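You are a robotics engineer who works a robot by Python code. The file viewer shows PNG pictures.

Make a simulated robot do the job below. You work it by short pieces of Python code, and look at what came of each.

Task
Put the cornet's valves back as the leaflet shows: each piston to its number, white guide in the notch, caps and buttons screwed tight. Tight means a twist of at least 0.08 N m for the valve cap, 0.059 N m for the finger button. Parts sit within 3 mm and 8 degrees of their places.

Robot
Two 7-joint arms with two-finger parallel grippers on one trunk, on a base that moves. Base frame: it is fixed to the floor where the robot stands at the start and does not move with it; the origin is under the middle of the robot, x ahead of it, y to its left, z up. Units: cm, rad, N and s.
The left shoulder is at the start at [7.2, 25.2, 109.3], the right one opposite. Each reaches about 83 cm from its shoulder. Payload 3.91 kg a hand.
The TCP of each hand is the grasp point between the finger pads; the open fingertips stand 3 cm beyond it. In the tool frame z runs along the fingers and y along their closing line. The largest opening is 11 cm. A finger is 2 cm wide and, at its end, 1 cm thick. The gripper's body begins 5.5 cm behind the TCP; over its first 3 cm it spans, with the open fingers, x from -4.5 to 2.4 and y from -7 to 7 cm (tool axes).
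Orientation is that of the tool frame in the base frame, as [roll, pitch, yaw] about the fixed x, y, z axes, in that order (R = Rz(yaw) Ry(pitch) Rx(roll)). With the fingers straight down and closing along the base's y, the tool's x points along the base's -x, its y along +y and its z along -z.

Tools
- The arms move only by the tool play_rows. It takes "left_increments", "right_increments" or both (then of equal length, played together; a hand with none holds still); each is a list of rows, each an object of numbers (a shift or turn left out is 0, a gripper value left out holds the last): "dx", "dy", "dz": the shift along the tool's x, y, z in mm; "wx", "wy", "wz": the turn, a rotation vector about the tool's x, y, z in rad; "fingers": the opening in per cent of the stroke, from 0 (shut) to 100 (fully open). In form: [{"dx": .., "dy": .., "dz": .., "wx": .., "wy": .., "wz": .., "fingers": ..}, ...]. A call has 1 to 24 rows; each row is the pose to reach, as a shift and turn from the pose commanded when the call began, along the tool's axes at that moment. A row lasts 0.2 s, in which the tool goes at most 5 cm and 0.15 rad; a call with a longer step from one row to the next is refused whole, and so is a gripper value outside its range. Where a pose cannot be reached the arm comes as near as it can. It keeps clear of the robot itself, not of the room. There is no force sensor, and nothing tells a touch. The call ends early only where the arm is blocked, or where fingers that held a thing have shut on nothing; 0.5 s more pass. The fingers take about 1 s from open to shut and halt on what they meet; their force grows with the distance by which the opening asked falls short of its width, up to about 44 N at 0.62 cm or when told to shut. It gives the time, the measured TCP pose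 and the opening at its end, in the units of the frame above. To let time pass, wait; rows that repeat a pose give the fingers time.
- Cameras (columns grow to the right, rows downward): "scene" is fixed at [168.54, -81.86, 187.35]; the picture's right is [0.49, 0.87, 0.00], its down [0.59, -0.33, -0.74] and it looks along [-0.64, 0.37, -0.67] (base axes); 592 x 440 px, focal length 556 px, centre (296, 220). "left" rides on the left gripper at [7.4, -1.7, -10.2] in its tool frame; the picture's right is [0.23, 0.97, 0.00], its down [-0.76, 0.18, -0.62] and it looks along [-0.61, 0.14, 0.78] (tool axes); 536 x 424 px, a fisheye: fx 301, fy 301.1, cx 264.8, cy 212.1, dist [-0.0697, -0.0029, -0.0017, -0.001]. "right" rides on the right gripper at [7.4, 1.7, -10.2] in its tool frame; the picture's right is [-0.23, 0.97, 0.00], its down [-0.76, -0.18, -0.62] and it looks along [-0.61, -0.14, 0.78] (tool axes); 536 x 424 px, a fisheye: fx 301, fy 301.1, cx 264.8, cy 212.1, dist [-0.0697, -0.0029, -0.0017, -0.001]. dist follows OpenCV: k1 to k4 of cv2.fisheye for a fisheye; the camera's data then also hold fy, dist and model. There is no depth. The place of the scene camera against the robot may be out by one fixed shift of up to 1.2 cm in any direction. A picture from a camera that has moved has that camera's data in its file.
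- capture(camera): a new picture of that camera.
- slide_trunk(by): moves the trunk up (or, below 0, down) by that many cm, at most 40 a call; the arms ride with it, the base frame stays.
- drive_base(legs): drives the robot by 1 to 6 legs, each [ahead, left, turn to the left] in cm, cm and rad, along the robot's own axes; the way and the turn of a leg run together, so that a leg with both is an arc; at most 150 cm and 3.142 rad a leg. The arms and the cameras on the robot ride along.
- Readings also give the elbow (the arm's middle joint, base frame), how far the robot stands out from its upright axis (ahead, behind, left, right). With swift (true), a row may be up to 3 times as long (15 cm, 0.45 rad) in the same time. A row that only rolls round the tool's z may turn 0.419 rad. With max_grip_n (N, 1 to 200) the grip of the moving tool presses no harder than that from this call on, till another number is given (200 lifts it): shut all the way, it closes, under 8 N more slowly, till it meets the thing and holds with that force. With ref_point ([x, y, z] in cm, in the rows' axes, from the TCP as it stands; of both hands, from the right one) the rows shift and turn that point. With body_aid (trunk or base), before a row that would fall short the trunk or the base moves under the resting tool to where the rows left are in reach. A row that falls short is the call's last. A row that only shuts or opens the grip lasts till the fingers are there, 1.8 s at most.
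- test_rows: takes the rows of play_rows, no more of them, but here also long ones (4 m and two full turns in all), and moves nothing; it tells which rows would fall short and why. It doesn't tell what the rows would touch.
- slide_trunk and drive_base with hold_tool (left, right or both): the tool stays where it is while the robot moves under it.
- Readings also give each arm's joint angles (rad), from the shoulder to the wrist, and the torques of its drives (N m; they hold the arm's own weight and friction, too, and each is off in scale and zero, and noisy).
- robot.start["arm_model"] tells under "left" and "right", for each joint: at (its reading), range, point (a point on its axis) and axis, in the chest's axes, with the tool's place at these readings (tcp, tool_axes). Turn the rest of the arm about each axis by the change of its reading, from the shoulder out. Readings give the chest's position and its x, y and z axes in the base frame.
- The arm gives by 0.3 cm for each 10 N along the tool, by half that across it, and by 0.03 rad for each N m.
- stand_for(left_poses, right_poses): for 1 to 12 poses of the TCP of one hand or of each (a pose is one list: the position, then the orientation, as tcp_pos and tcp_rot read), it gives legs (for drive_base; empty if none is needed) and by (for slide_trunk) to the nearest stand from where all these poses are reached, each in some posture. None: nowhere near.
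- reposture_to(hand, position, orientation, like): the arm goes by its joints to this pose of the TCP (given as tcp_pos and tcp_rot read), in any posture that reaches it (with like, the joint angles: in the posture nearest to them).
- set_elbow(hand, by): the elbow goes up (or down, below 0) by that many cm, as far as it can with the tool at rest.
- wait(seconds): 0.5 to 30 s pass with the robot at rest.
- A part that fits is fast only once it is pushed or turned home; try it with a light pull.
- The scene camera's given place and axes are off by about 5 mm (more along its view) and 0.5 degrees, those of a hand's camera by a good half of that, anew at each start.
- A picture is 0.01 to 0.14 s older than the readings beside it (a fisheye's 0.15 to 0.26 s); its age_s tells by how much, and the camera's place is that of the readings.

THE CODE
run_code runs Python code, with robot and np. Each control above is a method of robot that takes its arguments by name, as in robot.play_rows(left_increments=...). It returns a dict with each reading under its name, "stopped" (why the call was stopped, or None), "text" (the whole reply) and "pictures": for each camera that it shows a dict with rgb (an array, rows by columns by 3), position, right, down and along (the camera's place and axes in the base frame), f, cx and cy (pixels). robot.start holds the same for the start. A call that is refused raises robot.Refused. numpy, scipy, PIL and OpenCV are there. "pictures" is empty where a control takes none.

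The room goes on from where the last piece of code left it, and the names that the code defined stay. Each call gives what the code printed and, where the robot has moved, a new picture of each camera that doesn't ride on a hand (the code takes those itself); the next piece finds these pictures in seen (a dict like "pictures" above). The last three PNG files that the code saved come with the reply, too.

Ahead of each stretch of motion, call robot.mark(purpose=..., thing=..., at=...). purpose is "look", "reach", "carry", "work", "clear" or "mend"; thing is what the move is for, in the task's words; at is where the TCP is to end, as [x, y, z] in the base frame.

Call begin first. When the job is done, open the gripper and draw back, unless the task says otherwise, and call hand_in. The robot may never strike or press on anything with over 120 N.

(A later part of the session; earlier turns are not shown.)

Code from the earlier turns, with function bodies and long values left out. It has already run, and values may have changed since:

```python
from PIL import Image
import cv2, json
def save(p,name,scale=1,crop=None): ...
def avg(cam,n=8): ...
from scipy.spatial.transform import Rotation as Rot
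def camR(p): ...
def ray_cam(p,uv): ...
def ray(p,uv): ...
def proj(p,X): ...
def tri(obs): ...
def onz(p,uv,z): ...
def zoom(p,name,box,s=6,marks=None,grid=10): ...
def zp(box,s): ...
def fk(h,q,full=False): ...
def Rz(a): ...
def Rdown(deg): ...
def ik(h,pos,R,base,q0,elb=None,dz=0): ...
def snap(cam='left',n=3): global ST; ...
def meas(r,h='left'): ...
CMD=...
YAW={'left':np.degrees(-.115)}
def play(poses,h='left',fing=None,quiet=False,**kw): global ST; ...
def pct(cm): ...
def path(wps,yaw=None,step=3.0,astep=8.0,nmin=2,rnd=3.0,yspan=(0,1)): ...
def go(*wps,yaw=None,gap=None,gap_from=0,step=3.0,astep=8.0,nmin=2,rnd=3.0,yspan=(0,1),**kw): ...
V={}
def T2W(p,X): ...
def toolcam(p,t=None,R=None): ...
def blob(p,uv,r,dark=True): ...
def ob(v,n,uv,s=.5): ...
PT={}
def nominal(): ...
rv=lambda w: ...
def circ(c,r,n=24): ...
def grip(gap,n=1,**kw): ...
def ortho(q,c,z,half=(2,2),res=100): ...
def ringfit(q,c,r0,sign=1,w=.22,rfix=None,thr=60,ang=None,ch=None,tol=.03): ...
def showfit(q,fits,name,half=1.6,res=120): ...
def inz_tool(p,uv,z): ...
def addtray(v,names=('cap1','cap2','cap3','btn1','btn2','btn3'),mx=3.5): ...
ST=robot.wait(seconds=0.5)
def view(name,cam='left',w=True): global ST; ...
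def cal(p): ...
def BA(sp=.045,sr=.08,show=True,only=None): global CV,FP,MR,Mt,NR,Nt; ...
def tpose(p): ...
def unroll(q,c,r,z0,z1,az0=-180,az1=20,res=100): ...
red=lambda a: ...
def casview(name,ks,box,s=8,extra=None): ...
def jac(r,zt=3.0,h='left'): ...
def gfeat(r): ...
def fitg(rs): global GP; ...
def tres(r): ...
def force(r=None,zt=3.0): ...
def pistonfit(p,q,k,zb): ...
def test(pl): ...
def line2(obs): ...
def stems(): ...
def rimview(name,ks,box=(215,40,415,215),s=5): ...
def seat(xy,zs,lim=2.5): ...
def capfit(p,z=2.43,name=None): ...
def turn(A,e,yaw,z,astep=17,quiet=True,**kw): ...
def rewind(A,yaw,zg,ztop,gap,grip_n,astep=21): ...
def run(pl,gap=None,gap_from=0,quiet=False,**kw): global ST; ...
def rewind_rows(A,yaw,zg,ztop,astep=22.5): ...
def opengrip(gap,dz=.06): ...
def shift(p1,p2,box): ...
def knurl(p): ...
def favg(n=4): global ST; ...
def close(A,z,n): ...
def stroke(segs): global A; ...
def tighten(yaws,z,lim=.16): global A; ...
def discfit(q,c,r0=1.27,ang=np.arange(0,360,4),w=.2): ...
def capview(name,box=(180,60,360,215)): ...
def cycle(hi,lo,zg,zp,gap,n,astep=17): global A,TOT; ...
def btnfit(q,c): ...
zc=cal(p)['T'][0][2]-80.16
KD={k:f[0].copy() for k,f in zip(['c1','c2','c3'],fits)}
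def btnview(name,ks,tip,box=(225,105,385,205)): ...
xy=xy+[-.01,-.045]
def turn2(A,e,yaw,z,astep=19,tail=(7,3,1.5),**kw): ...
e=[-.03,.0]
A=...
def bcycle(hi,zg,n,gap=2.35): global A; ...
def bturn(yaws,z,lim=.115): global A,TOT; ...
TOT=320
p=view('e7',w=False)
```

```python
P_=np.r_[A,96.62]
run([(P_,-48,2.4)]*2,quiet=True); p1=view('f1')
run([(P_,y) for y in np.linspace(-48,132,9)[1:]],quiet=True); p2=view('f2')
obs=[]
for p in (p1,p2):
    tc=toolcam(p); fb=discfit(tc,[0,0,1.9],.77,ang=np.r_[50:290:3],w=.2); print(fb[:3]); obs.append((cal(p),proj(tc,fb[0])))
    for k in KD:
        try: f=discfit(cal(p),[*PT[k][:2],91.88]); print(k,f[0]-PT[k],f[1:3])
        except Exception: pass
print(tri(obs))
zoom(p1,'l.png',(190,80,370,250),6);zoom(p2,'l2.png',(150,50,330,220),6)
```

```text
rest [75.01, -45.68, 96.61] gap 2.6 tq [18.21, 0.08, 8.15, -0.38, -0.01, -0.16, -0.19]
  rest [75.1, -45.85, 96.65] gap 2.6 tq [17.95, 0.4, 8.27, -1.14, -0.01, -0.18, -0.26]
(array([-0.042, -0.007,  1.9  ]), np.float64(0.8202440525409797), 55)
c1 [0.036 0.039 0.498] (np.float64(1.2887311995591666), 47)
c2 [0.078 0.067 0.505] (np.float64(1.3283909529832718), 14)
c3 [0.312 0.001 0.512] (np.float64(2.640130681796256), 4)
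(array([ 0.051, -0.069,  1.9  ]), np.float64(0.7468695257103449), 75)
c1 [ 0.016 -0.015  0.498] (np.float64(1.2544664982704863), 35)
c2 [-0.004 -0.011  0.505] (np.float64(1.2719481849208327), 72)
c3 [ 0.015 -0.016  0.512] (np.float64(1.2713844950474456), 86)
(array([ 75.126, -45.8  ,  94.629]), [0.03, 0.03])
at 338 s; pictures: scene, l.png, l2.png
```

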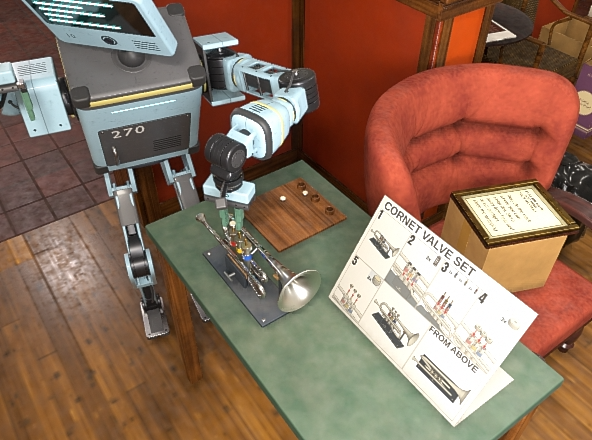

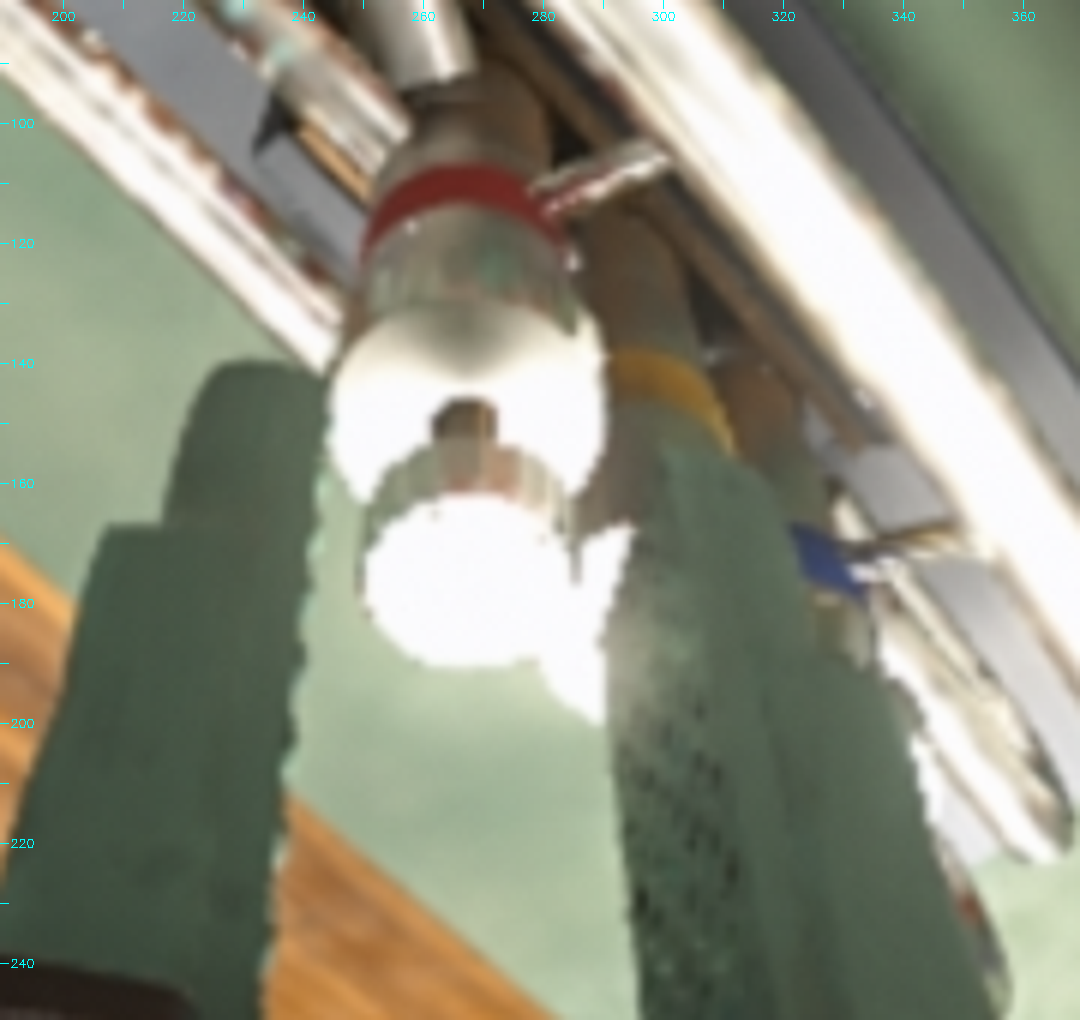

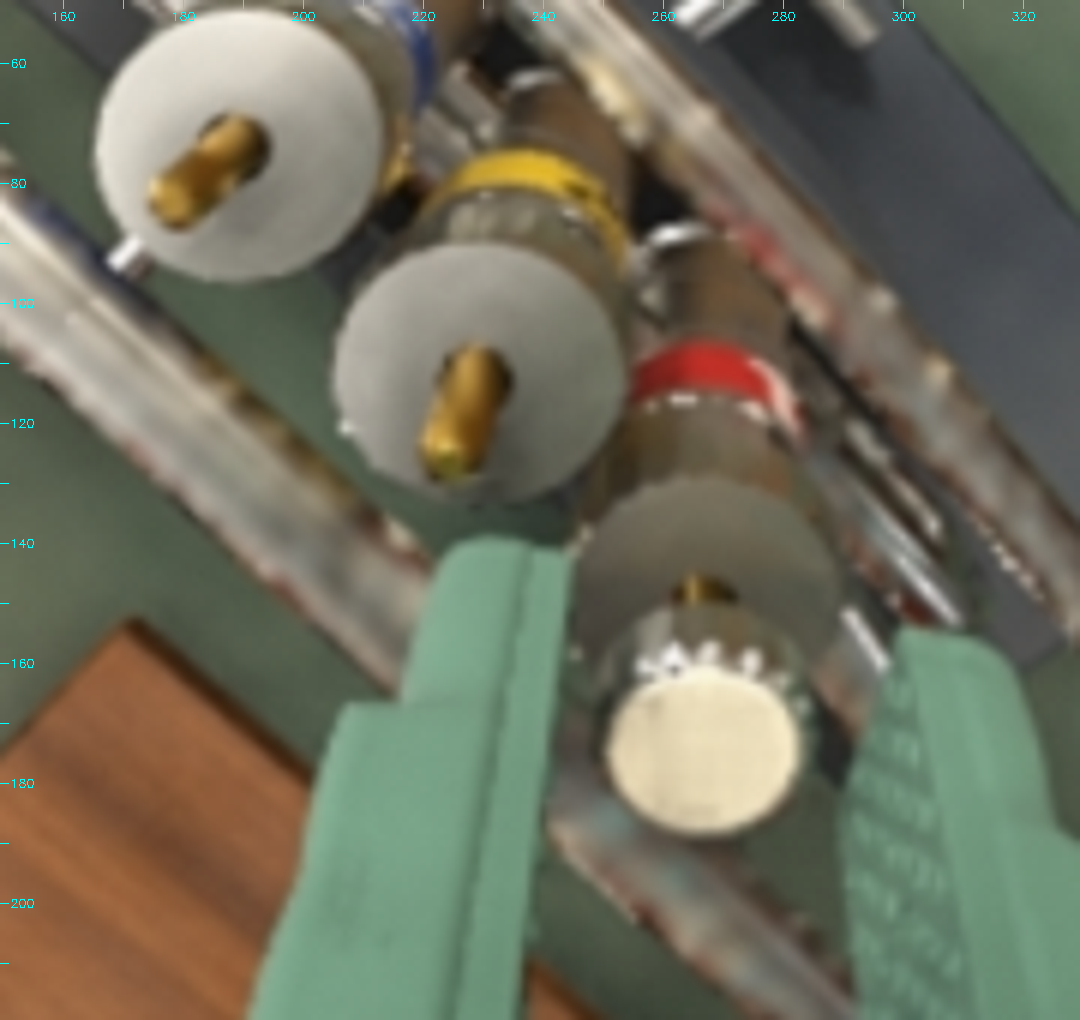

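```python
grip(0,max_grip_n=26,quiet=True); print(ST['left_finger_gap'],force()); view('g0',w=False)
ks=['g0']
for yw in [124,116]:
    turn(A,[0,0],yw,96.62,astep=8); view('g%d'%yw); print(force()); ks.append('g%d'%yw)
Image.fromarray(np.hstack([cv2.resize(V[k]['rgb'][140:195,245:292],None,fx=9,fy=9,interpolation=cv2.INTER_CUBIC) for k in ks])).save('l2.png')
```

```text
1.66 [ 0.051 -0.093 -0.067 -0.015]
yaw 124 pos [ 75.14 -45.8   96.66] lag [-0.13  0.3  -0.09] gap 1.66 F [-0.773 -1.625 -0.326  0.02 ]
  rest [75.03, -45.68, 96.62] gap 1.66 tq [18.35, 1.01, 7.92, -1.18, -0.33, -0.04, -0.19]
[-0.899 -1.321 -0.099 -0.033]
yaw 116 pos [ 75.   -45.63  96.62] lag [-0.22  0.19  0.06] gap 1.66 F [ 0.632 -1.13   0.517  0.034]
  rest [75.0, -45.65, 96.61] gap 1.66 tq [18.22, -0.37, 8.13, -0.91, 0.01, -0.13, -0.23]
[ 0.313 -0.289 -0.139  0.004]
at 341 s; pictures: scene, l2.png
```

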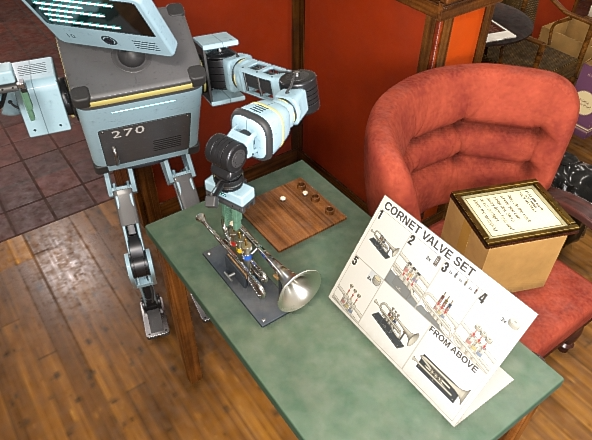

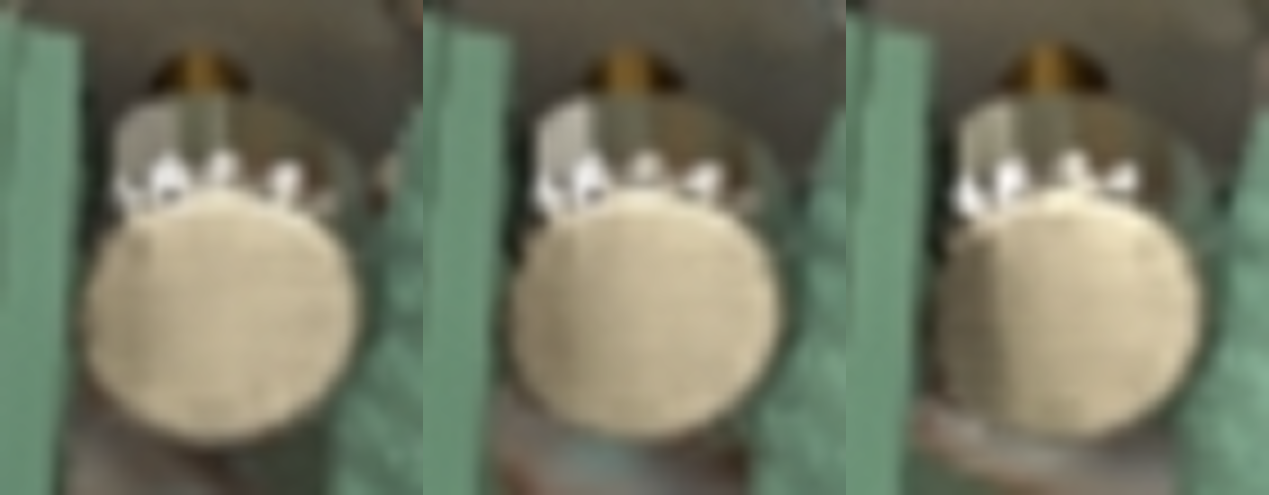

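```python
turn(A,[0,0],100,96.62,astep=16,max_grip_n=14); view('h0'); print(force())
go([*A,97.0],step=.3,quiet=True); view('h1'); print(force())
Image.fromarray(np.hstack([cv2.resize(V[k]['rgb'][95:195,240:297],None,fx=10,fy=10,interpolation=cv2.INTER_CUBIC) for k in ['h0','h1']])).save('l2.png')
```

```text
yaw 100 pos [ 75.02 -45.67  96.61] lag [ 0.07  0.28 -0.33] gap 1.69 F [ 0.566  0.099 -0.138 -0.083]
  rest [75.02, -45.67, 96.61] gap 1.69 tq [18.42, -0.25, 8.33, -0.97, 0.09, -0.21, -0.23]
[ 0.454  0.134 -0.523 -0.006]
  rest [75.07, -45.65, 96.9] gap 1.69 tq [19.07, -0.46, 8.86, -0.95, -0.06, -0.17, -0.25]
[-0.048 -0.208 -1.97   0.027]
at 343 s; pictures: scene, l2.png
```

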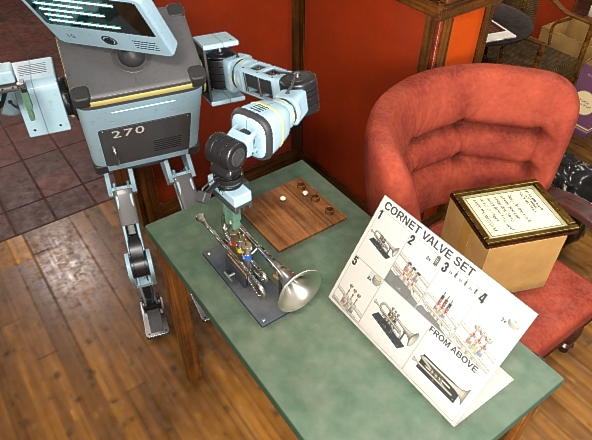

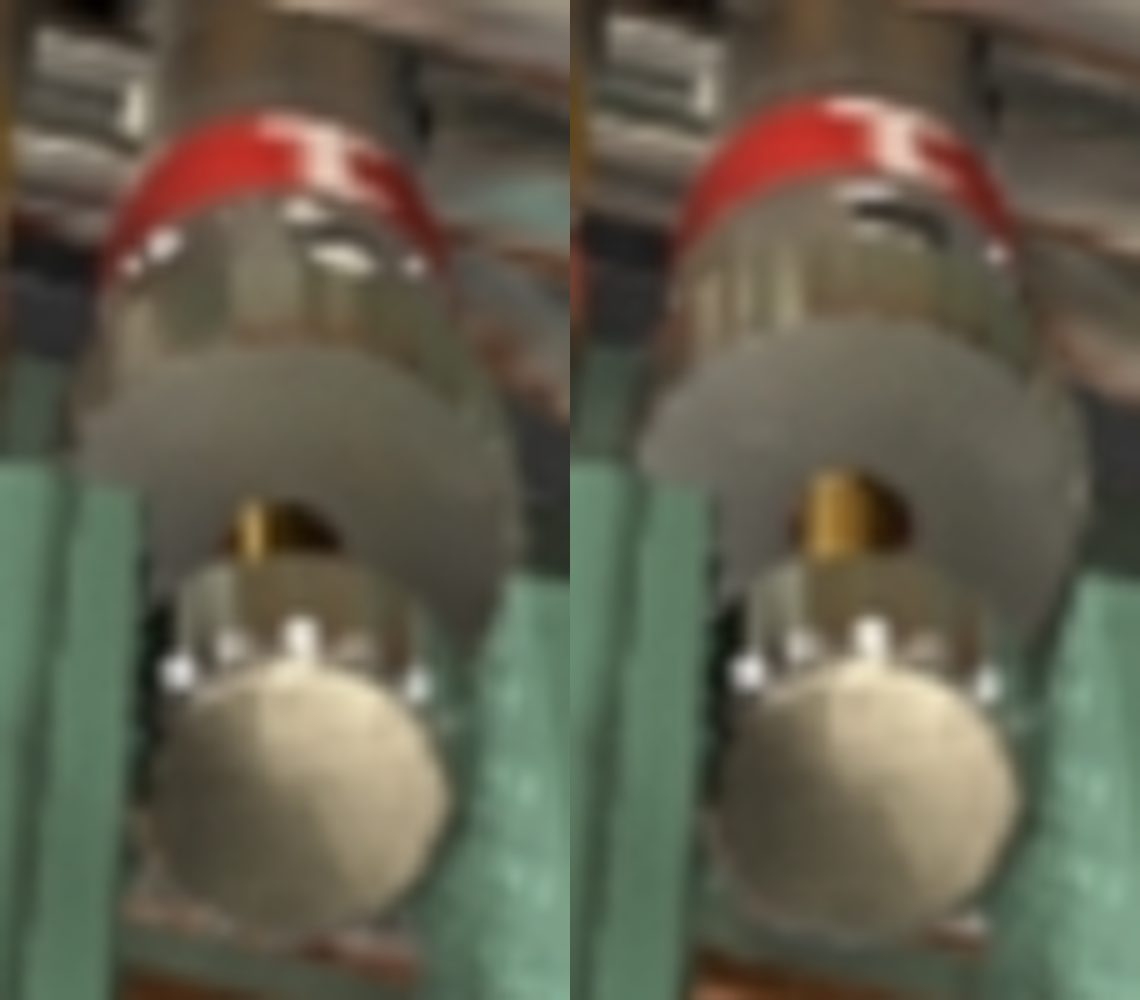

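```python
go([*A,96.48],step=.3,quiet=True,max_grip_n=22); print(force()); TOT=992
for yw in [70,40,10,-20,-48]:
    TOT+=YAW['left']-yw; F=turn2(A,[0,0],yw,96.46,tail=(6,)); A=A+F[:2]*.006
    if F[3]>.115: break
print(TOT,favg(1))
p=view('h2',w=False); zoom(p,'l2.png',(190,80,370,250),6)
```

```text
[-0.31   0.729  2.839 -0.019]
yaw 70 pos [ 75.06 -45.72  96.47] lag [ 0.16  0.1  -0.24] gap 1.64 F [ 0.111 -0.433  2.642  0.066]
yaw 40 pos [ 74.94 -45.7   96.59] lag [ 0.03  0.02 -0.26] gap 1.64 F [ 1.14   0.206  2.589 -0.015]
yaw 10 pos [ 74.96 -45.7   96.59] lag [ 0.01 -0.23 -0.23] gap 1.66 F [2.791 0.075 2.759 0.089]
yaw -20 pos [ 74.92 -45.7   96.57] lag [0.11 0.2  0.2 ] gap 1.66 F [0.229 0.154 2.926 0.138]
[0.129]
1112.0 [ 0.178 -0.143  2.585  0.129]
at 348 s; pictures: scene, l2.png
```

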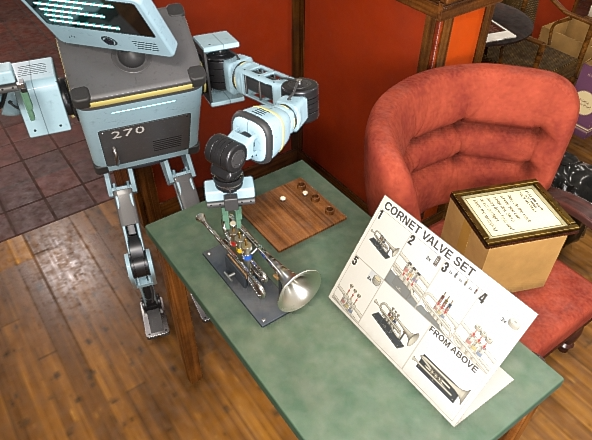

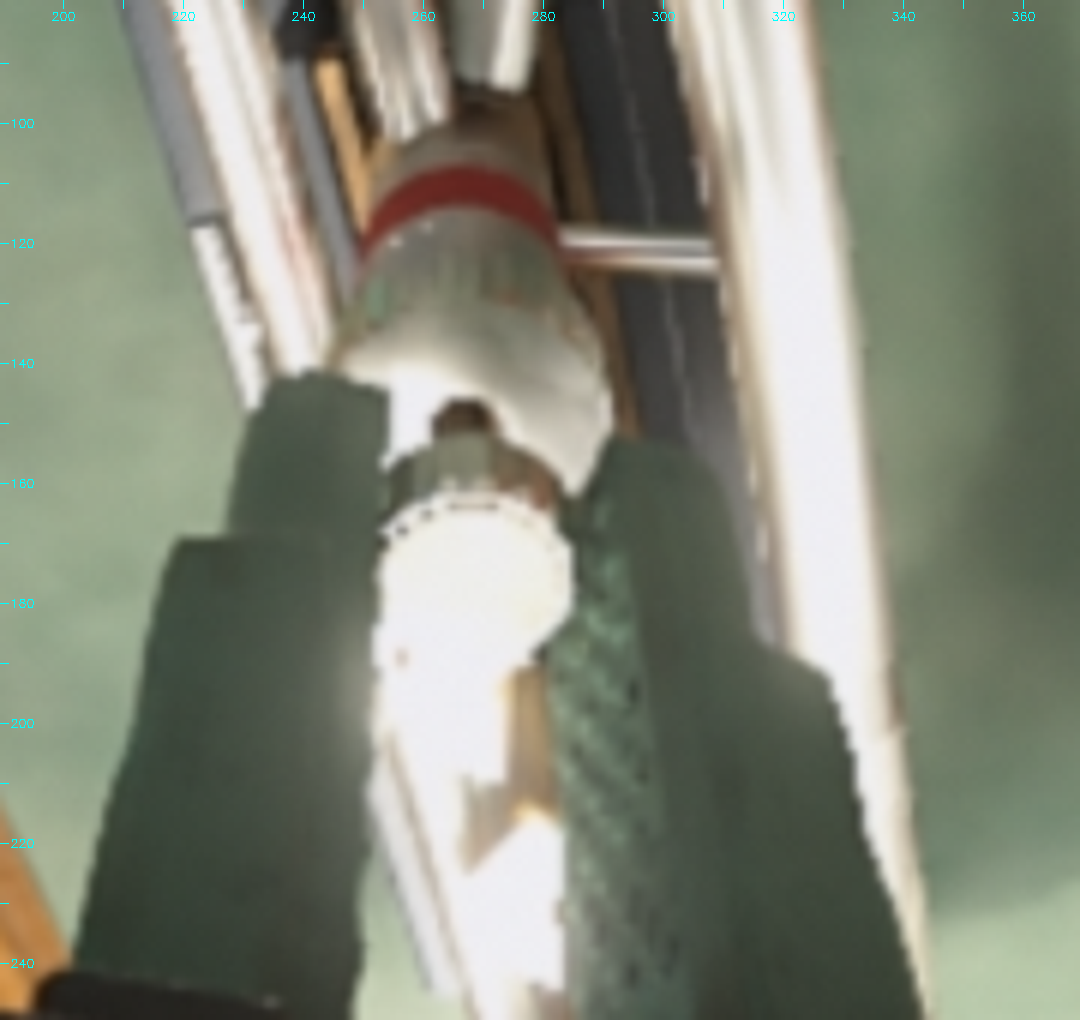

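```python
turn(A,[0,0],-27,96.48,astep=8)
print(favg(2))
```

```text
yaw -27 pos [ 74.91 -45.7   96.55] lag [0.21 0.21 0.15] gap 1.69 F [ 0.125 -0.322  2.531  0.182]
[0.108 0.118]
[ 0.57  -0.08   2.779  0.113]
at 350 s; pictures: scene
```

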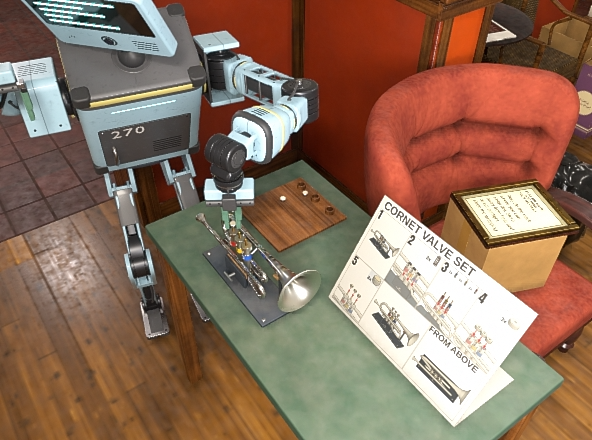

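```python
robot.mark(purpose='clear',thing='finger button',at=[75.1,-45.8,100])
opengrip(2.6,.1)
c=PT['btn1']; print(c)
robot.mark(purpose='reach',thing='finger button',at=[float(c[0]),float(c[1]),82.3])
pl=path([[*A,102],[59,-24.5,98],[*c[:2],90],[*c[:2],83.2]],yaw=130,step=3.6,rnd=3.5,yspan=(.06,.93))
print(len(pl),test(pl))
run(pl)
p=view('i1'); q=cal(p); t,Rt=q['T']
fb=discfit(toolcam(p),[0,0,t[2]-80.16],.76,ang=np.r_[50:290:3],w=.25); print(fb[:3],t-CMD['left'][0])
zoom(p,'l2.png',(230,125,310,195),10,marks=proj(toolcam(p),circ(fb[0],fb[1])))
```

```text
open 2.65 [ 0.271 -0.352 -0.324  0.03 ]
[ 57.587 -22.531  80.152]
23 every row is in reach
t 355.6 pos [ 57.64 -22.23  83.15] err [ 0.053  0.301 -0.05 ] rot [-0.06  0.07  0.1 ] gap 2.65 
   q [2.115, 1.328, -1.855, 2.337, -1.756, 1.375, 0.271] F [ 0.408  0.038 -1.112  0.007]
  rest [57.66, -22.27, 83.18] gap 2.65 tq [9.1, -0.54, 6.83, 1.2, -0.02, -0.2, -0.23]
(array([-0.077,  0.206,  3.037]), np.float64(0.7357800569529179), 77) [ 0.029  0.165 -0.003]
at 356 s; pictures: scene, l2.png
```

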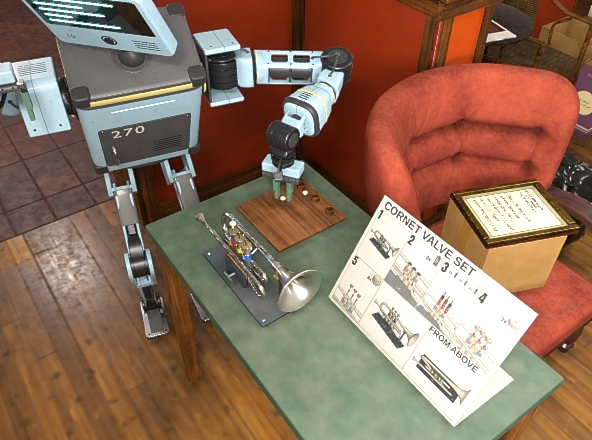

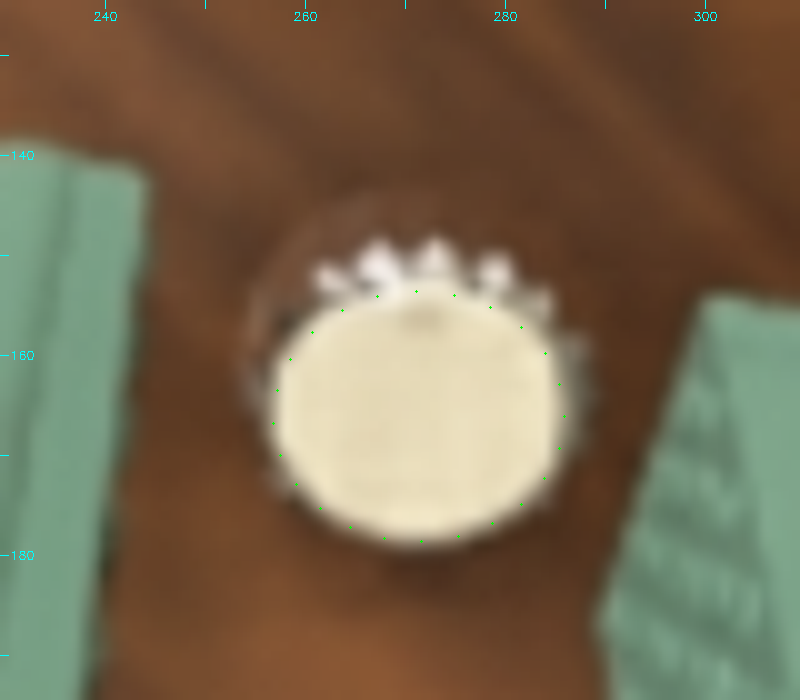

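```python
tp=CMD['left'][0]+Rt@[-.03,.14,0]; tp[2]=82.3
run([(tp+[0,0,.35],130,2.65),(tp,130,2.35),(tp,130,0)],max_grip_n=14)
assert 1.4<ST['left_finger_gap']<1.9
p=view('i2',w=False); zc=cal(p)['T'][0][2]-80.16; print(zc,discfit(toolcam(p),[0,0,zc],.76,ang=np.r_[50:290:3],w=.2)[:3])
c=PT['s3']+[.02,.1,0]
robot.mark(purpose='carry',thing='finger button',at=[float(c[0]),float(c[1]),96.8])
pl=path([[*tp[:2],95],[74,-37,102],[*c[:2],102],[*c[:2],99.6]],yaw=284,step=3.4,rnd=4,yspan=(.05,.95))
print(len(pl),test(pl)); run(pl)
p=view('i3'); q=cal(p); t,Rt=q['T']
fb=discfit(toolcam(p),[0,0,zc],.76,ang=np.r_[50:290:3],w=.16); print(fb[:3])
zoom(p,'l2.png',(150,80,310,195),7,marks=np.r_[proj(q,np.vstack([circ([*PT[k][:2],91.88],1.28) for k in['c1','c2','c3']]+[circ(PT[k],.24,8) for k in['s2','s3']])),proj(toolcam(p),circ(fb[0],fb[1]))])
fits=[discfit(q,[*PT[k][:2],91.88]) for k in ['c2','c3']]
for f,k in zip(fits,['c2','c3']): print(f[0]-PT[k],f[1:3])
```

```text
t 357.6 pos [ 57.41 -22.43  82.11] err [-0.05   0.168 -0.19 ] rot [-0.06  0.07 -0.02] gap 1.67 
   q [2.091, 1.321, -1.864, 2.335, -1.782, 1.358, 0.281] F [ 0.182 -0.422 -0.021  0.051]
2.0234421914042144 (array([0.006, 0.016, 2.023]), np.float64(0.7180695467764063), 73)
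22 every row is in reach
t 362.5 pos [ 81.03 -45.03  99.7 ] err [-0.049  0.083  0.1  ] rot [-0.01  0.03  0.16] gap 1.67 
   q [2.363, 0.328, -1.749, 1.161, -1.306, 1.59, 2.745] F [ 0.051 -0.114  0.106  0.04 ]
  rest [81.02, -45.05, 99.72] gap 1.67 tq [19.93, 0.4, 7.19, -1.24, 0.0, -0.11, -0.25]
(array([-0.035,  0.007,  2.023]), np.float64(0.7541516172129447), 59)
[-0.022  0.04   0.505] (np.float64(1.2796002607580377), 51)
[0.019 0.065 0.512] (np.float64(1.2747461200855699), 57)
at 363 s; pictures: scene, l2.png
```

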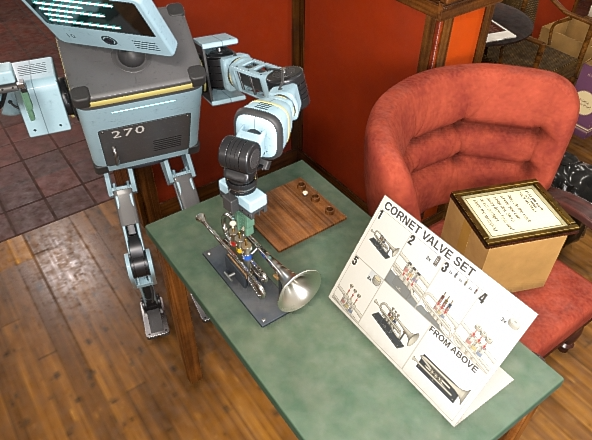

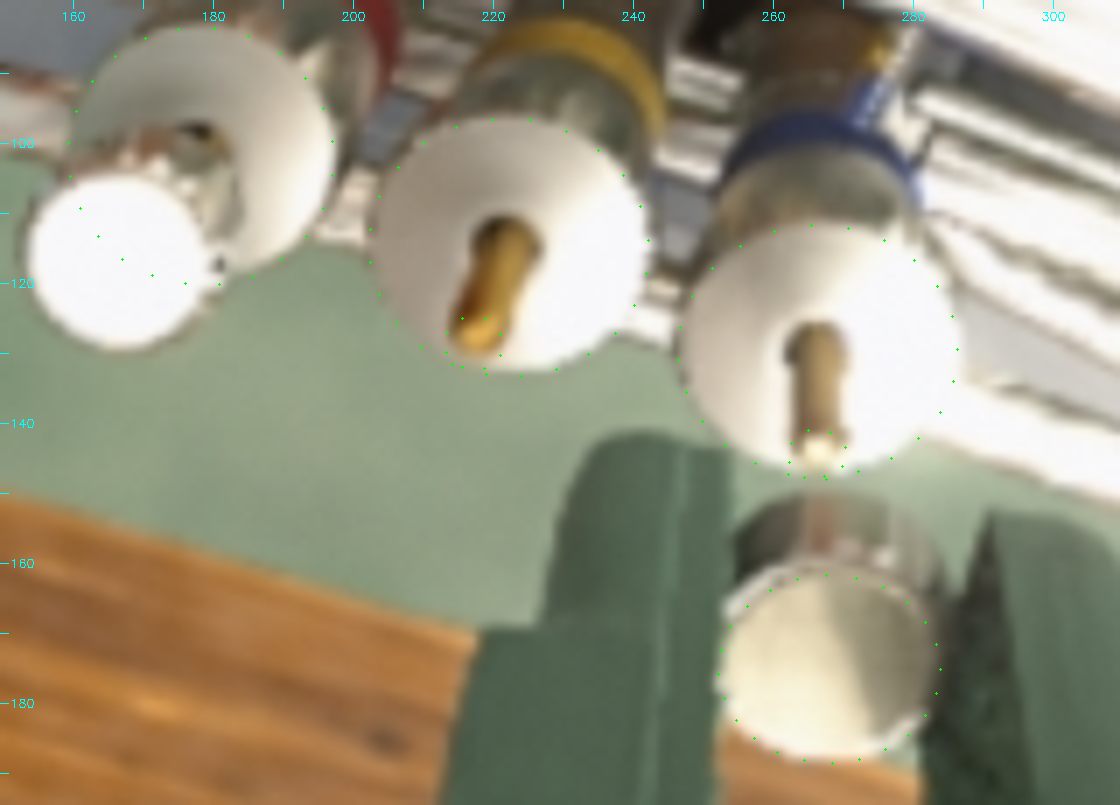

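```python
I3=zp((150,80),7)
KD={k:f[0].copy() for k,f in zip(['c2','c3'],fits)}
TIP={k:onz(q,I3(*uv),93.97) for k,uv in dict(s2=(477,335),s3=(818,450)).items()}
eb=np.array([-.015,.015,3.3]); o=TIP['s3']-(t+Rt@eb); print(o)
xy=CMD['left'][0][:2]+o[:2]*.9
go([*xy,99],[*xy,97.65],step=.7,rnd=.3)
p,q,o=btnview('i4',['c2','c3'],'s3',box=(150,90,310,205))
```

```text
[-0.035 -0.084 -2.306]
t 364.2 pos [ 80.91 -45.13  97.59] err [-0.138  0.058 -0.06 ] rot [ 0.05  0.05 -0.07] gap 1.67 
   q [2.335, 0.337, -1.759, 1.187, -1.325, 1.555, 2.758] F [-0.175 -0.088  0.76  -0.036]
  rest [80.91, -45.12, 97.57] gap 1.67 tq [19.63, 0.22, 7.26, -1.52, 0.01, -0.14, -0.22]
c2 [ 0.04  -0.071  0.   ] (np.float64(1.2832233943427909), 34)
c3 [ 0.022 -0.088  0.   ] (np.float64(1.2717757732619928), 36)
true [ 80.941 -45.102  97.603] cmd [ 81.048 -45.188  97.65 ] offset [ 0.087 -0.056 -0.333] F [ 0.309 -0.256 -0.063 -0.016]
at 365 s; pictures: scene, l2.png
```

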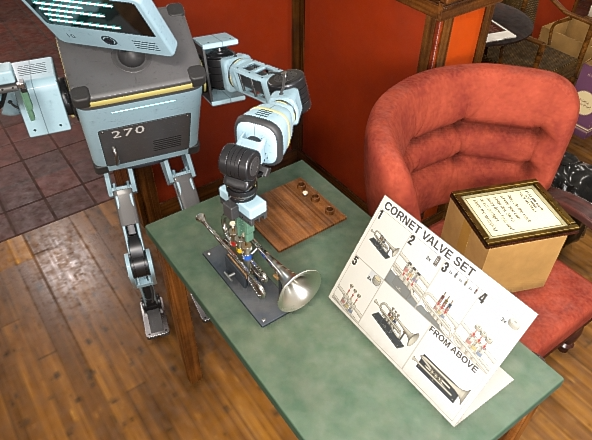

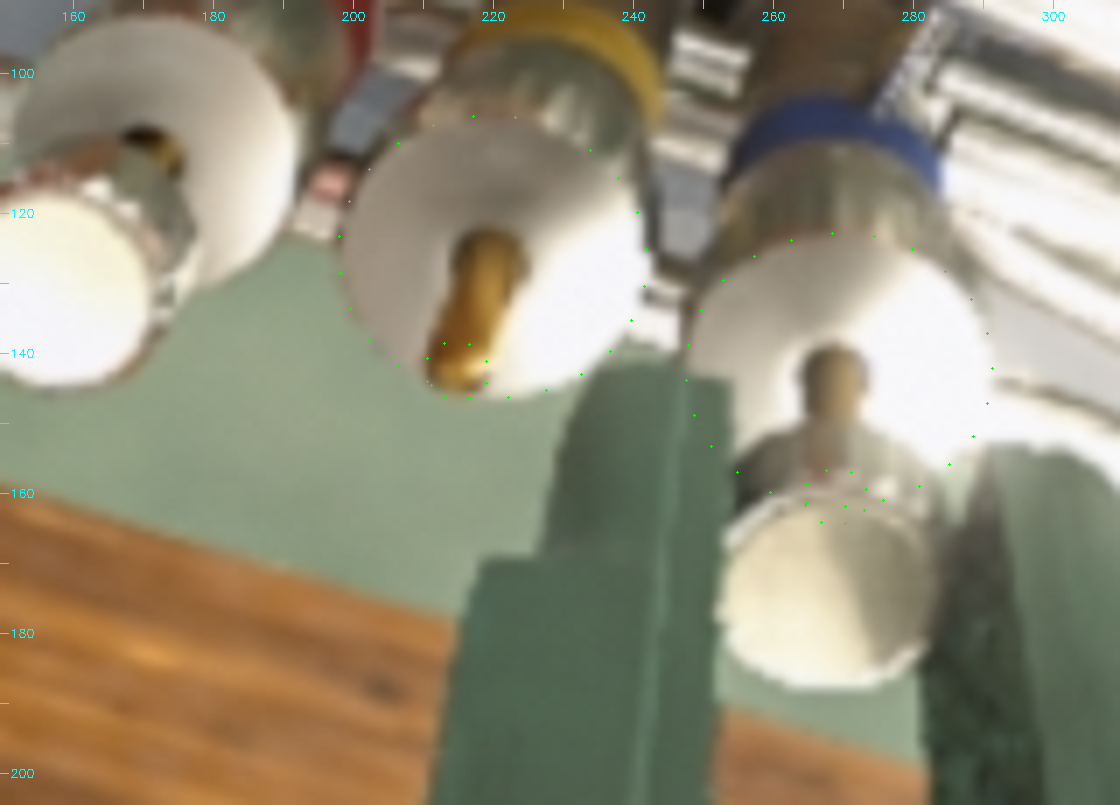

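```python
xy=xy+[.07,-.045]
go([*xy,97.5],[*xy,97.05],step=.3,rnd=.1,quiet=True); F=force(); print(F); assert F[2]<2.5
z=seat(xy,[96.75,96.58,96.45],lim=2.8); assert z<96.8
robot.mark(purpose='work',thing='finger button',at=[81.05,-45.2,96.55])
A=xy.copy(); TOT=0
assert not bturn([170],z) and not bturn([-40],z-.04)
for i in range(2):
    bcycle(284,96.62,18)
    run([(np.r_[A,96.5],276)],quiet=True); TOT+=8
    done=bturn([-40],96.45); print(TOT)
    if done: break
p=view('i5',w=False); zoom(p,'l2.png',(170,50,350,220),6)
```

```text
[ 0.389  0.414  0.091 -0.058]
96.75 [80.99, -45.25, 96.78] [0.083 0.547 3.92  0.002]
yaw 170 pos [ 81.11 -45.15  96.82] lag [-0.11 -0.1  -0.14] gap 1.67 F [-0.654 -0.294  3.609  0.04 ]
yaw -40 pos [ 81.06 -45.18  96.78] lag [ 0.   -0.23 -0.08] gap 1.67 F [-0.073  0.18   3.163  0.028]
grip 1.66 [ 0.391 -0.296 -0.021  0.023]
yaw -40 pos [ 80.95 -45.13  96.47] lag [-0.08 -0.15 -0.37] gap 1.66 F [ 0.54  -0.096  3.542  0.057]
648.0
grip 1.67 [-0.057 -0.142 -0.358 -0.022]
yaw -40 pos [ 80.98 -45.16  96.41] lag [ 0.28 -0.08 -0.2 ] gap 1.66 F [ 0.68  -0.034  3.222  0.029]
972.0
at 391 s; pictures: scene, l2.png
```

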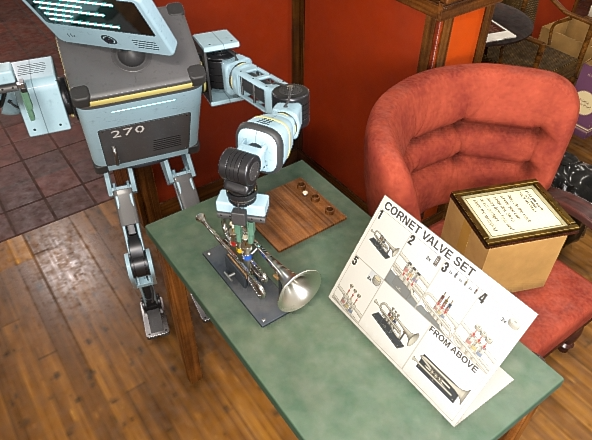

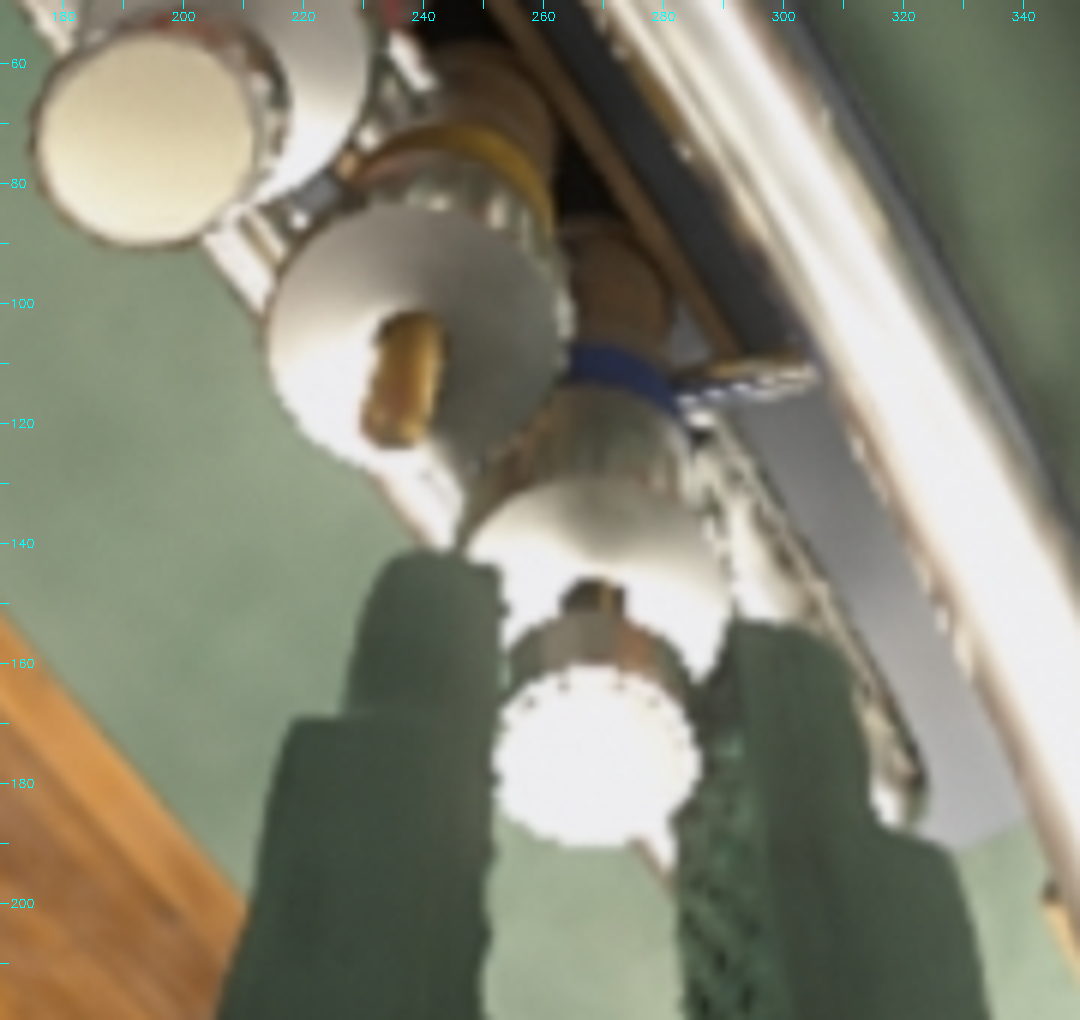

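```python
bcycle(215,96.58,22)
run([(np.r_[A,96.46],207)],quiet=True); TOT+=8
for yw in [150,120,105,92,80,70,62,54,46,38,30]:
    TOT+=YAW['left']-yw; F=turn2(A,[0,0],yw,96.45,tail=(6,)); A=A+F[:2]*.006
    if F[3]>.14: break
print(TOT,favg(2))
p=view('i6',w=False); zoom(p,'l2.png',(210,80,410,250),5)
```

```text
grip 1.65 [ 0.07   0.032  0.049 -0.04 ]
yaw 150 pos [ 81.05 -45.18  96.55] lag [ 0.32  0.14 -0.08] gap 1.65 F [-1.925  0.811  2.68   0.032]
yaw 120 pos [ 81.01 -45.16  96.54] lag [-0.15 -0.19 -0.16] gap 1.65 F [0.342 0.359 2.921 0.067]
yaw 105 pos [ 81.03 -45.14  96.53] lag [-0.1  -0.06 -0.06] gap 1.65 F [ 0.668 -0.05   2.662  0.137]
yaw 92 pos [ 80.98 -45.22  96.43] lag [-0.22 -0.21  0.17] gap 1.65 F [ 0.728 -0.201  2.738  0.155]
[0.129 0.124]
1095.0 [0.745 0.019 2.785 0.127]
at 400 s; pictures: scene, l2.png
```

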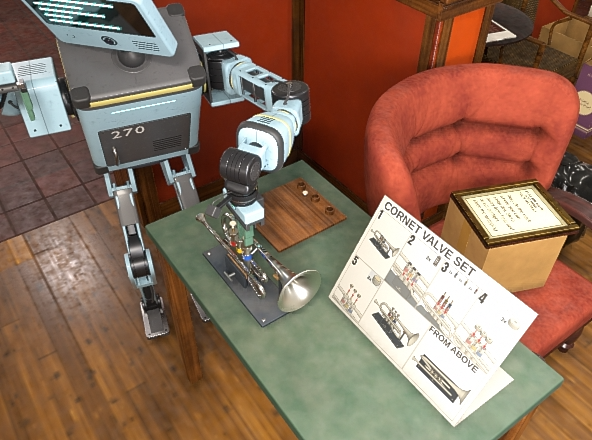

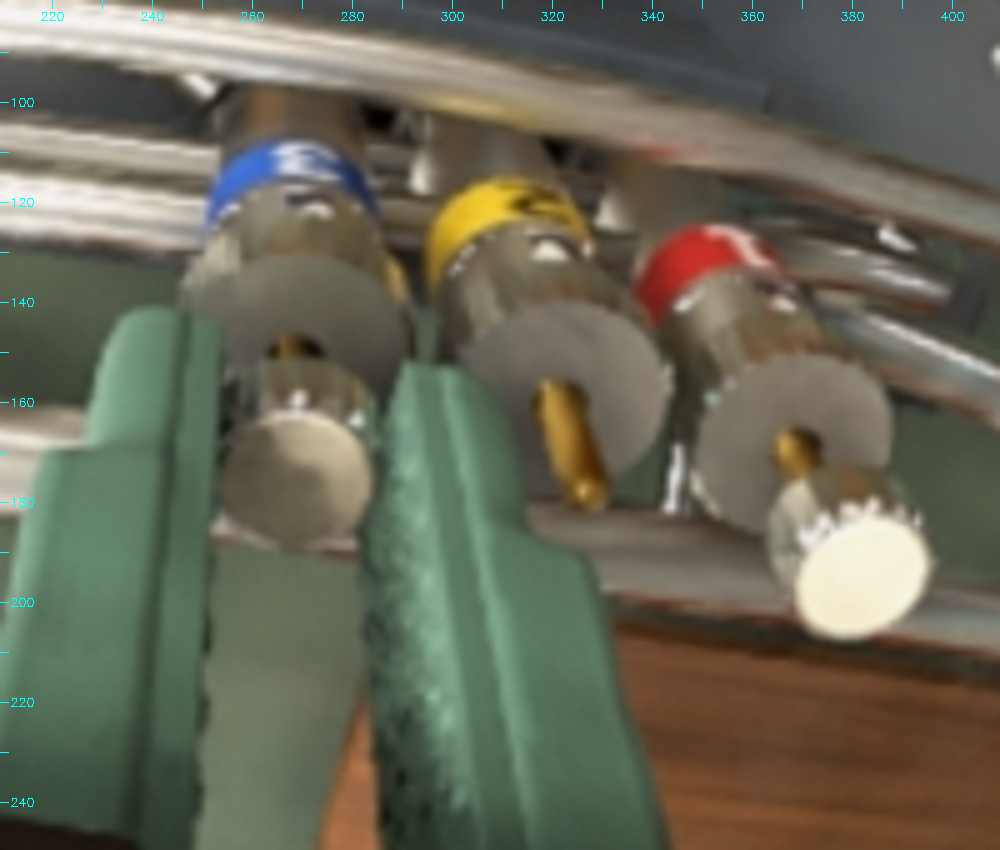

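```python
F=turn2(A,[0,0],80,96.47,tail=(6,)); print(favg(1)); assert F[3]>.1
robot.mark(purpose='clear',thing='finger button',at=[81.05,-45.2,100])
opengrip(2.5,.1)
c=PT['btn2']; print(c)
robot.mark(purpose='reach',thing='finger button',at=[float(c[0]),float(c[1]),82.3])
pl=path([[*A,102],[60,-17.5,98],[*c[:2],90],[*c[:2],83.3]],yaw=182,step=3.8,rnd=3.5,yspan=(.15,.88))
print(len(pl),test(pl))
run(pl)
p=view('j1'); q=cal(p); t,Rt=q['T']
fb=discfit(toolcam(p),[0,0,t[2]-80.16],.76,ang=np.r_[50:290:3],w=.25); print(fb[:3],t-CMD['left'][0])
zoom(p,'l2.png',(180,65,360,255),5,marks=proj(toolcam(p),circ(fb[0],fb[1])))
```

```text
yaw 80 pos [ 80.99 -45.26  96.41] lag [-0.1   0.11  0.08] gap 1.67 F [1.238 0.54  1.325 0.183]
[0.14]
[0.246 0.126 0.647 0.14 ]
open 2.46 [0.284 0.089 0.414 0.027]
[ 58.528 -15.428  80.151]
19 every row is in reach
t 406.3 pos [ 58.39 -15.45  83.18] err [-0.138 -0.022 -0.12 ] rot [ 0.15  0.   -0.34] gap 2.46 
   q [2.058, 1.51, -1.777, 2.258, -1.731, 1.382, 0.909] F [ 0.451 -0.316 -1.389  0.032]
  rest [58.39, -15.44, 83.21] gap 2.46 tq [7.36, 0.85, 7.21, 1.02, 0.0, -0.15, -0.22]
(array([ 0.172, -0.06 ,  3.101]), np.float64(0.758055207459214), 58) [-0.109 -0.048 -0.039]
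at 407 s; pictures: scene, l2.png
```

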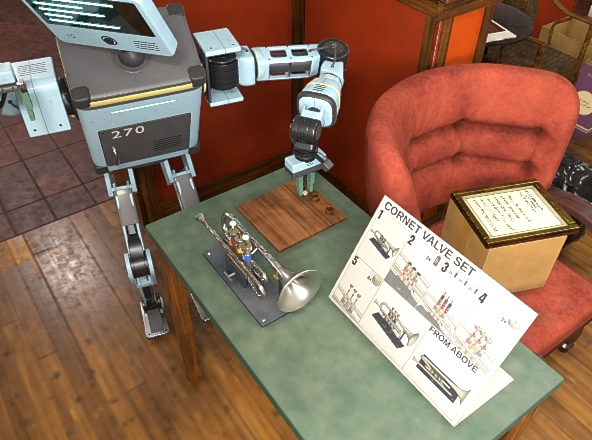

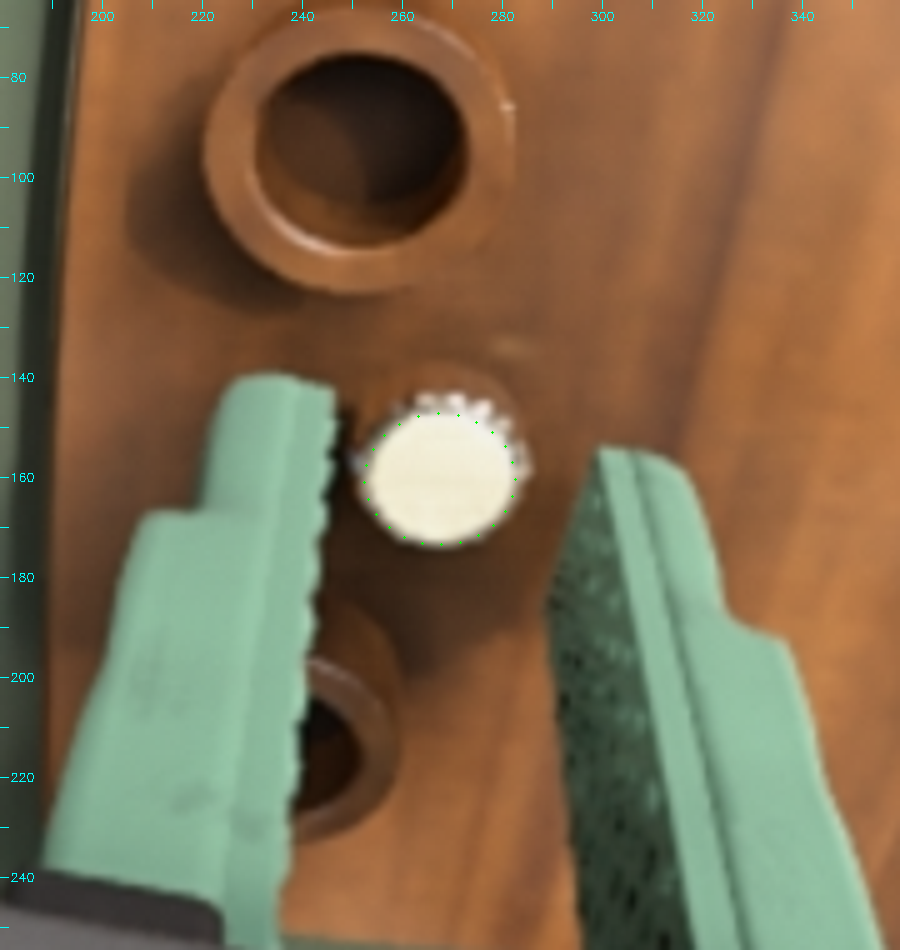

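```python
tp=CMD['left'][0]+Rt@[.12,-.04,0]; tp[2]=82.3
run([(tp+[0,0,.4],182,2.46),(tp,182,2.46),(tp,182,0)],max_grip_n=14)
assert 1.4<ST['left_finger_gap']<1.9
p=view('j2',w=False); zc=cal(p)['T'][0][2]-80.16; print(zc,discfit(toolcam(p),[0,0,zc],.76,ang=np.r_[50:290:3],w=.2)[:3])
c=PT['s2']+[.08,.07,0]
robot.mark(purpose='carry',thing='finger button',at=[float(c[0]),float(c[1]),96.8])
pl=path([[*tp[:2],95],[72,-35,102],[*c[:2],102],[*c[:2],99.6]],yaw=232,step=3.7,rnd=4,yspan=(.15,.92))
run(pl)
p=view('j3'); q=cal(p); t,Rt=q['T']
fb=discfit(toolcam(p),[0,0,zc],.76,ang=np.r_[50:290:3],w=.16); print(fb[:3])
zoom(p,'l2.png',(190,65,350,195),7,marks=np.r_[proj(q,np.vstack([circ([*PT[k][:2],91.88],1.28) for k in['c1','c2','c3']]+[circ(PT[k],.24,8) for k in['s2']])),proj(toolcam(p),circ(fb[0],fb[1]))])
fits=[discfit(q,[*PT[k][:2],91.88]) for k in ['c2','c3']]+[discfit(q,[*PT['c3'][:2],94.6],.76,w=.22)]
for f,k in zip(fits,['c2','c3','c3']): print(f[0]-PT[k],f[1:3])
```

```text
t 408.5 pos [ 58.48 -15.32  82.33] err [-0.167  0.064  0.03 ] rot [0.03 0.   0.12] gap 1.72 
   q [2.035, 1.501, -1.785, 2.244, -1.752, 1.358, 0.916] F [ 0.137 -0.16   0.386 -0.068]
2.1170741580028505 (array([-0.003,  0.054,  2.117]), np.float64(0.7479295359730175), 69)
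t 412.7 pos [ 77.95 -45.42  99.55] err [-0.21  0.06 -0.05] rot [-0.19  0.41  0.02] gap 1.7 
   q [2.344, 0.386, -1.677, 1.319, -1.344, 1.614, 1.95] F [-0.085  0.088 -0.431 -0.016]
  rest [77.95, -45.42, 99.58] gap 1.7 tq [19.27, 0.23, 7.76, -1.21, 0.0, -0.13, -0.23]
(array([ 0.001, -0.009,  2.117]), np.float64(0.7767683019510806), 38)
[-0.059  0.035  0.505] (np.float64(1.2712467566524037), 45)
[-0.058 -0.008  0.512] (np.float64(1.300083402447775), 36)
[ 0.003 -0.002  3.232] (np.float64(0.79011757259809), 78)
at 413 s; pictures: scene, l2.png
```

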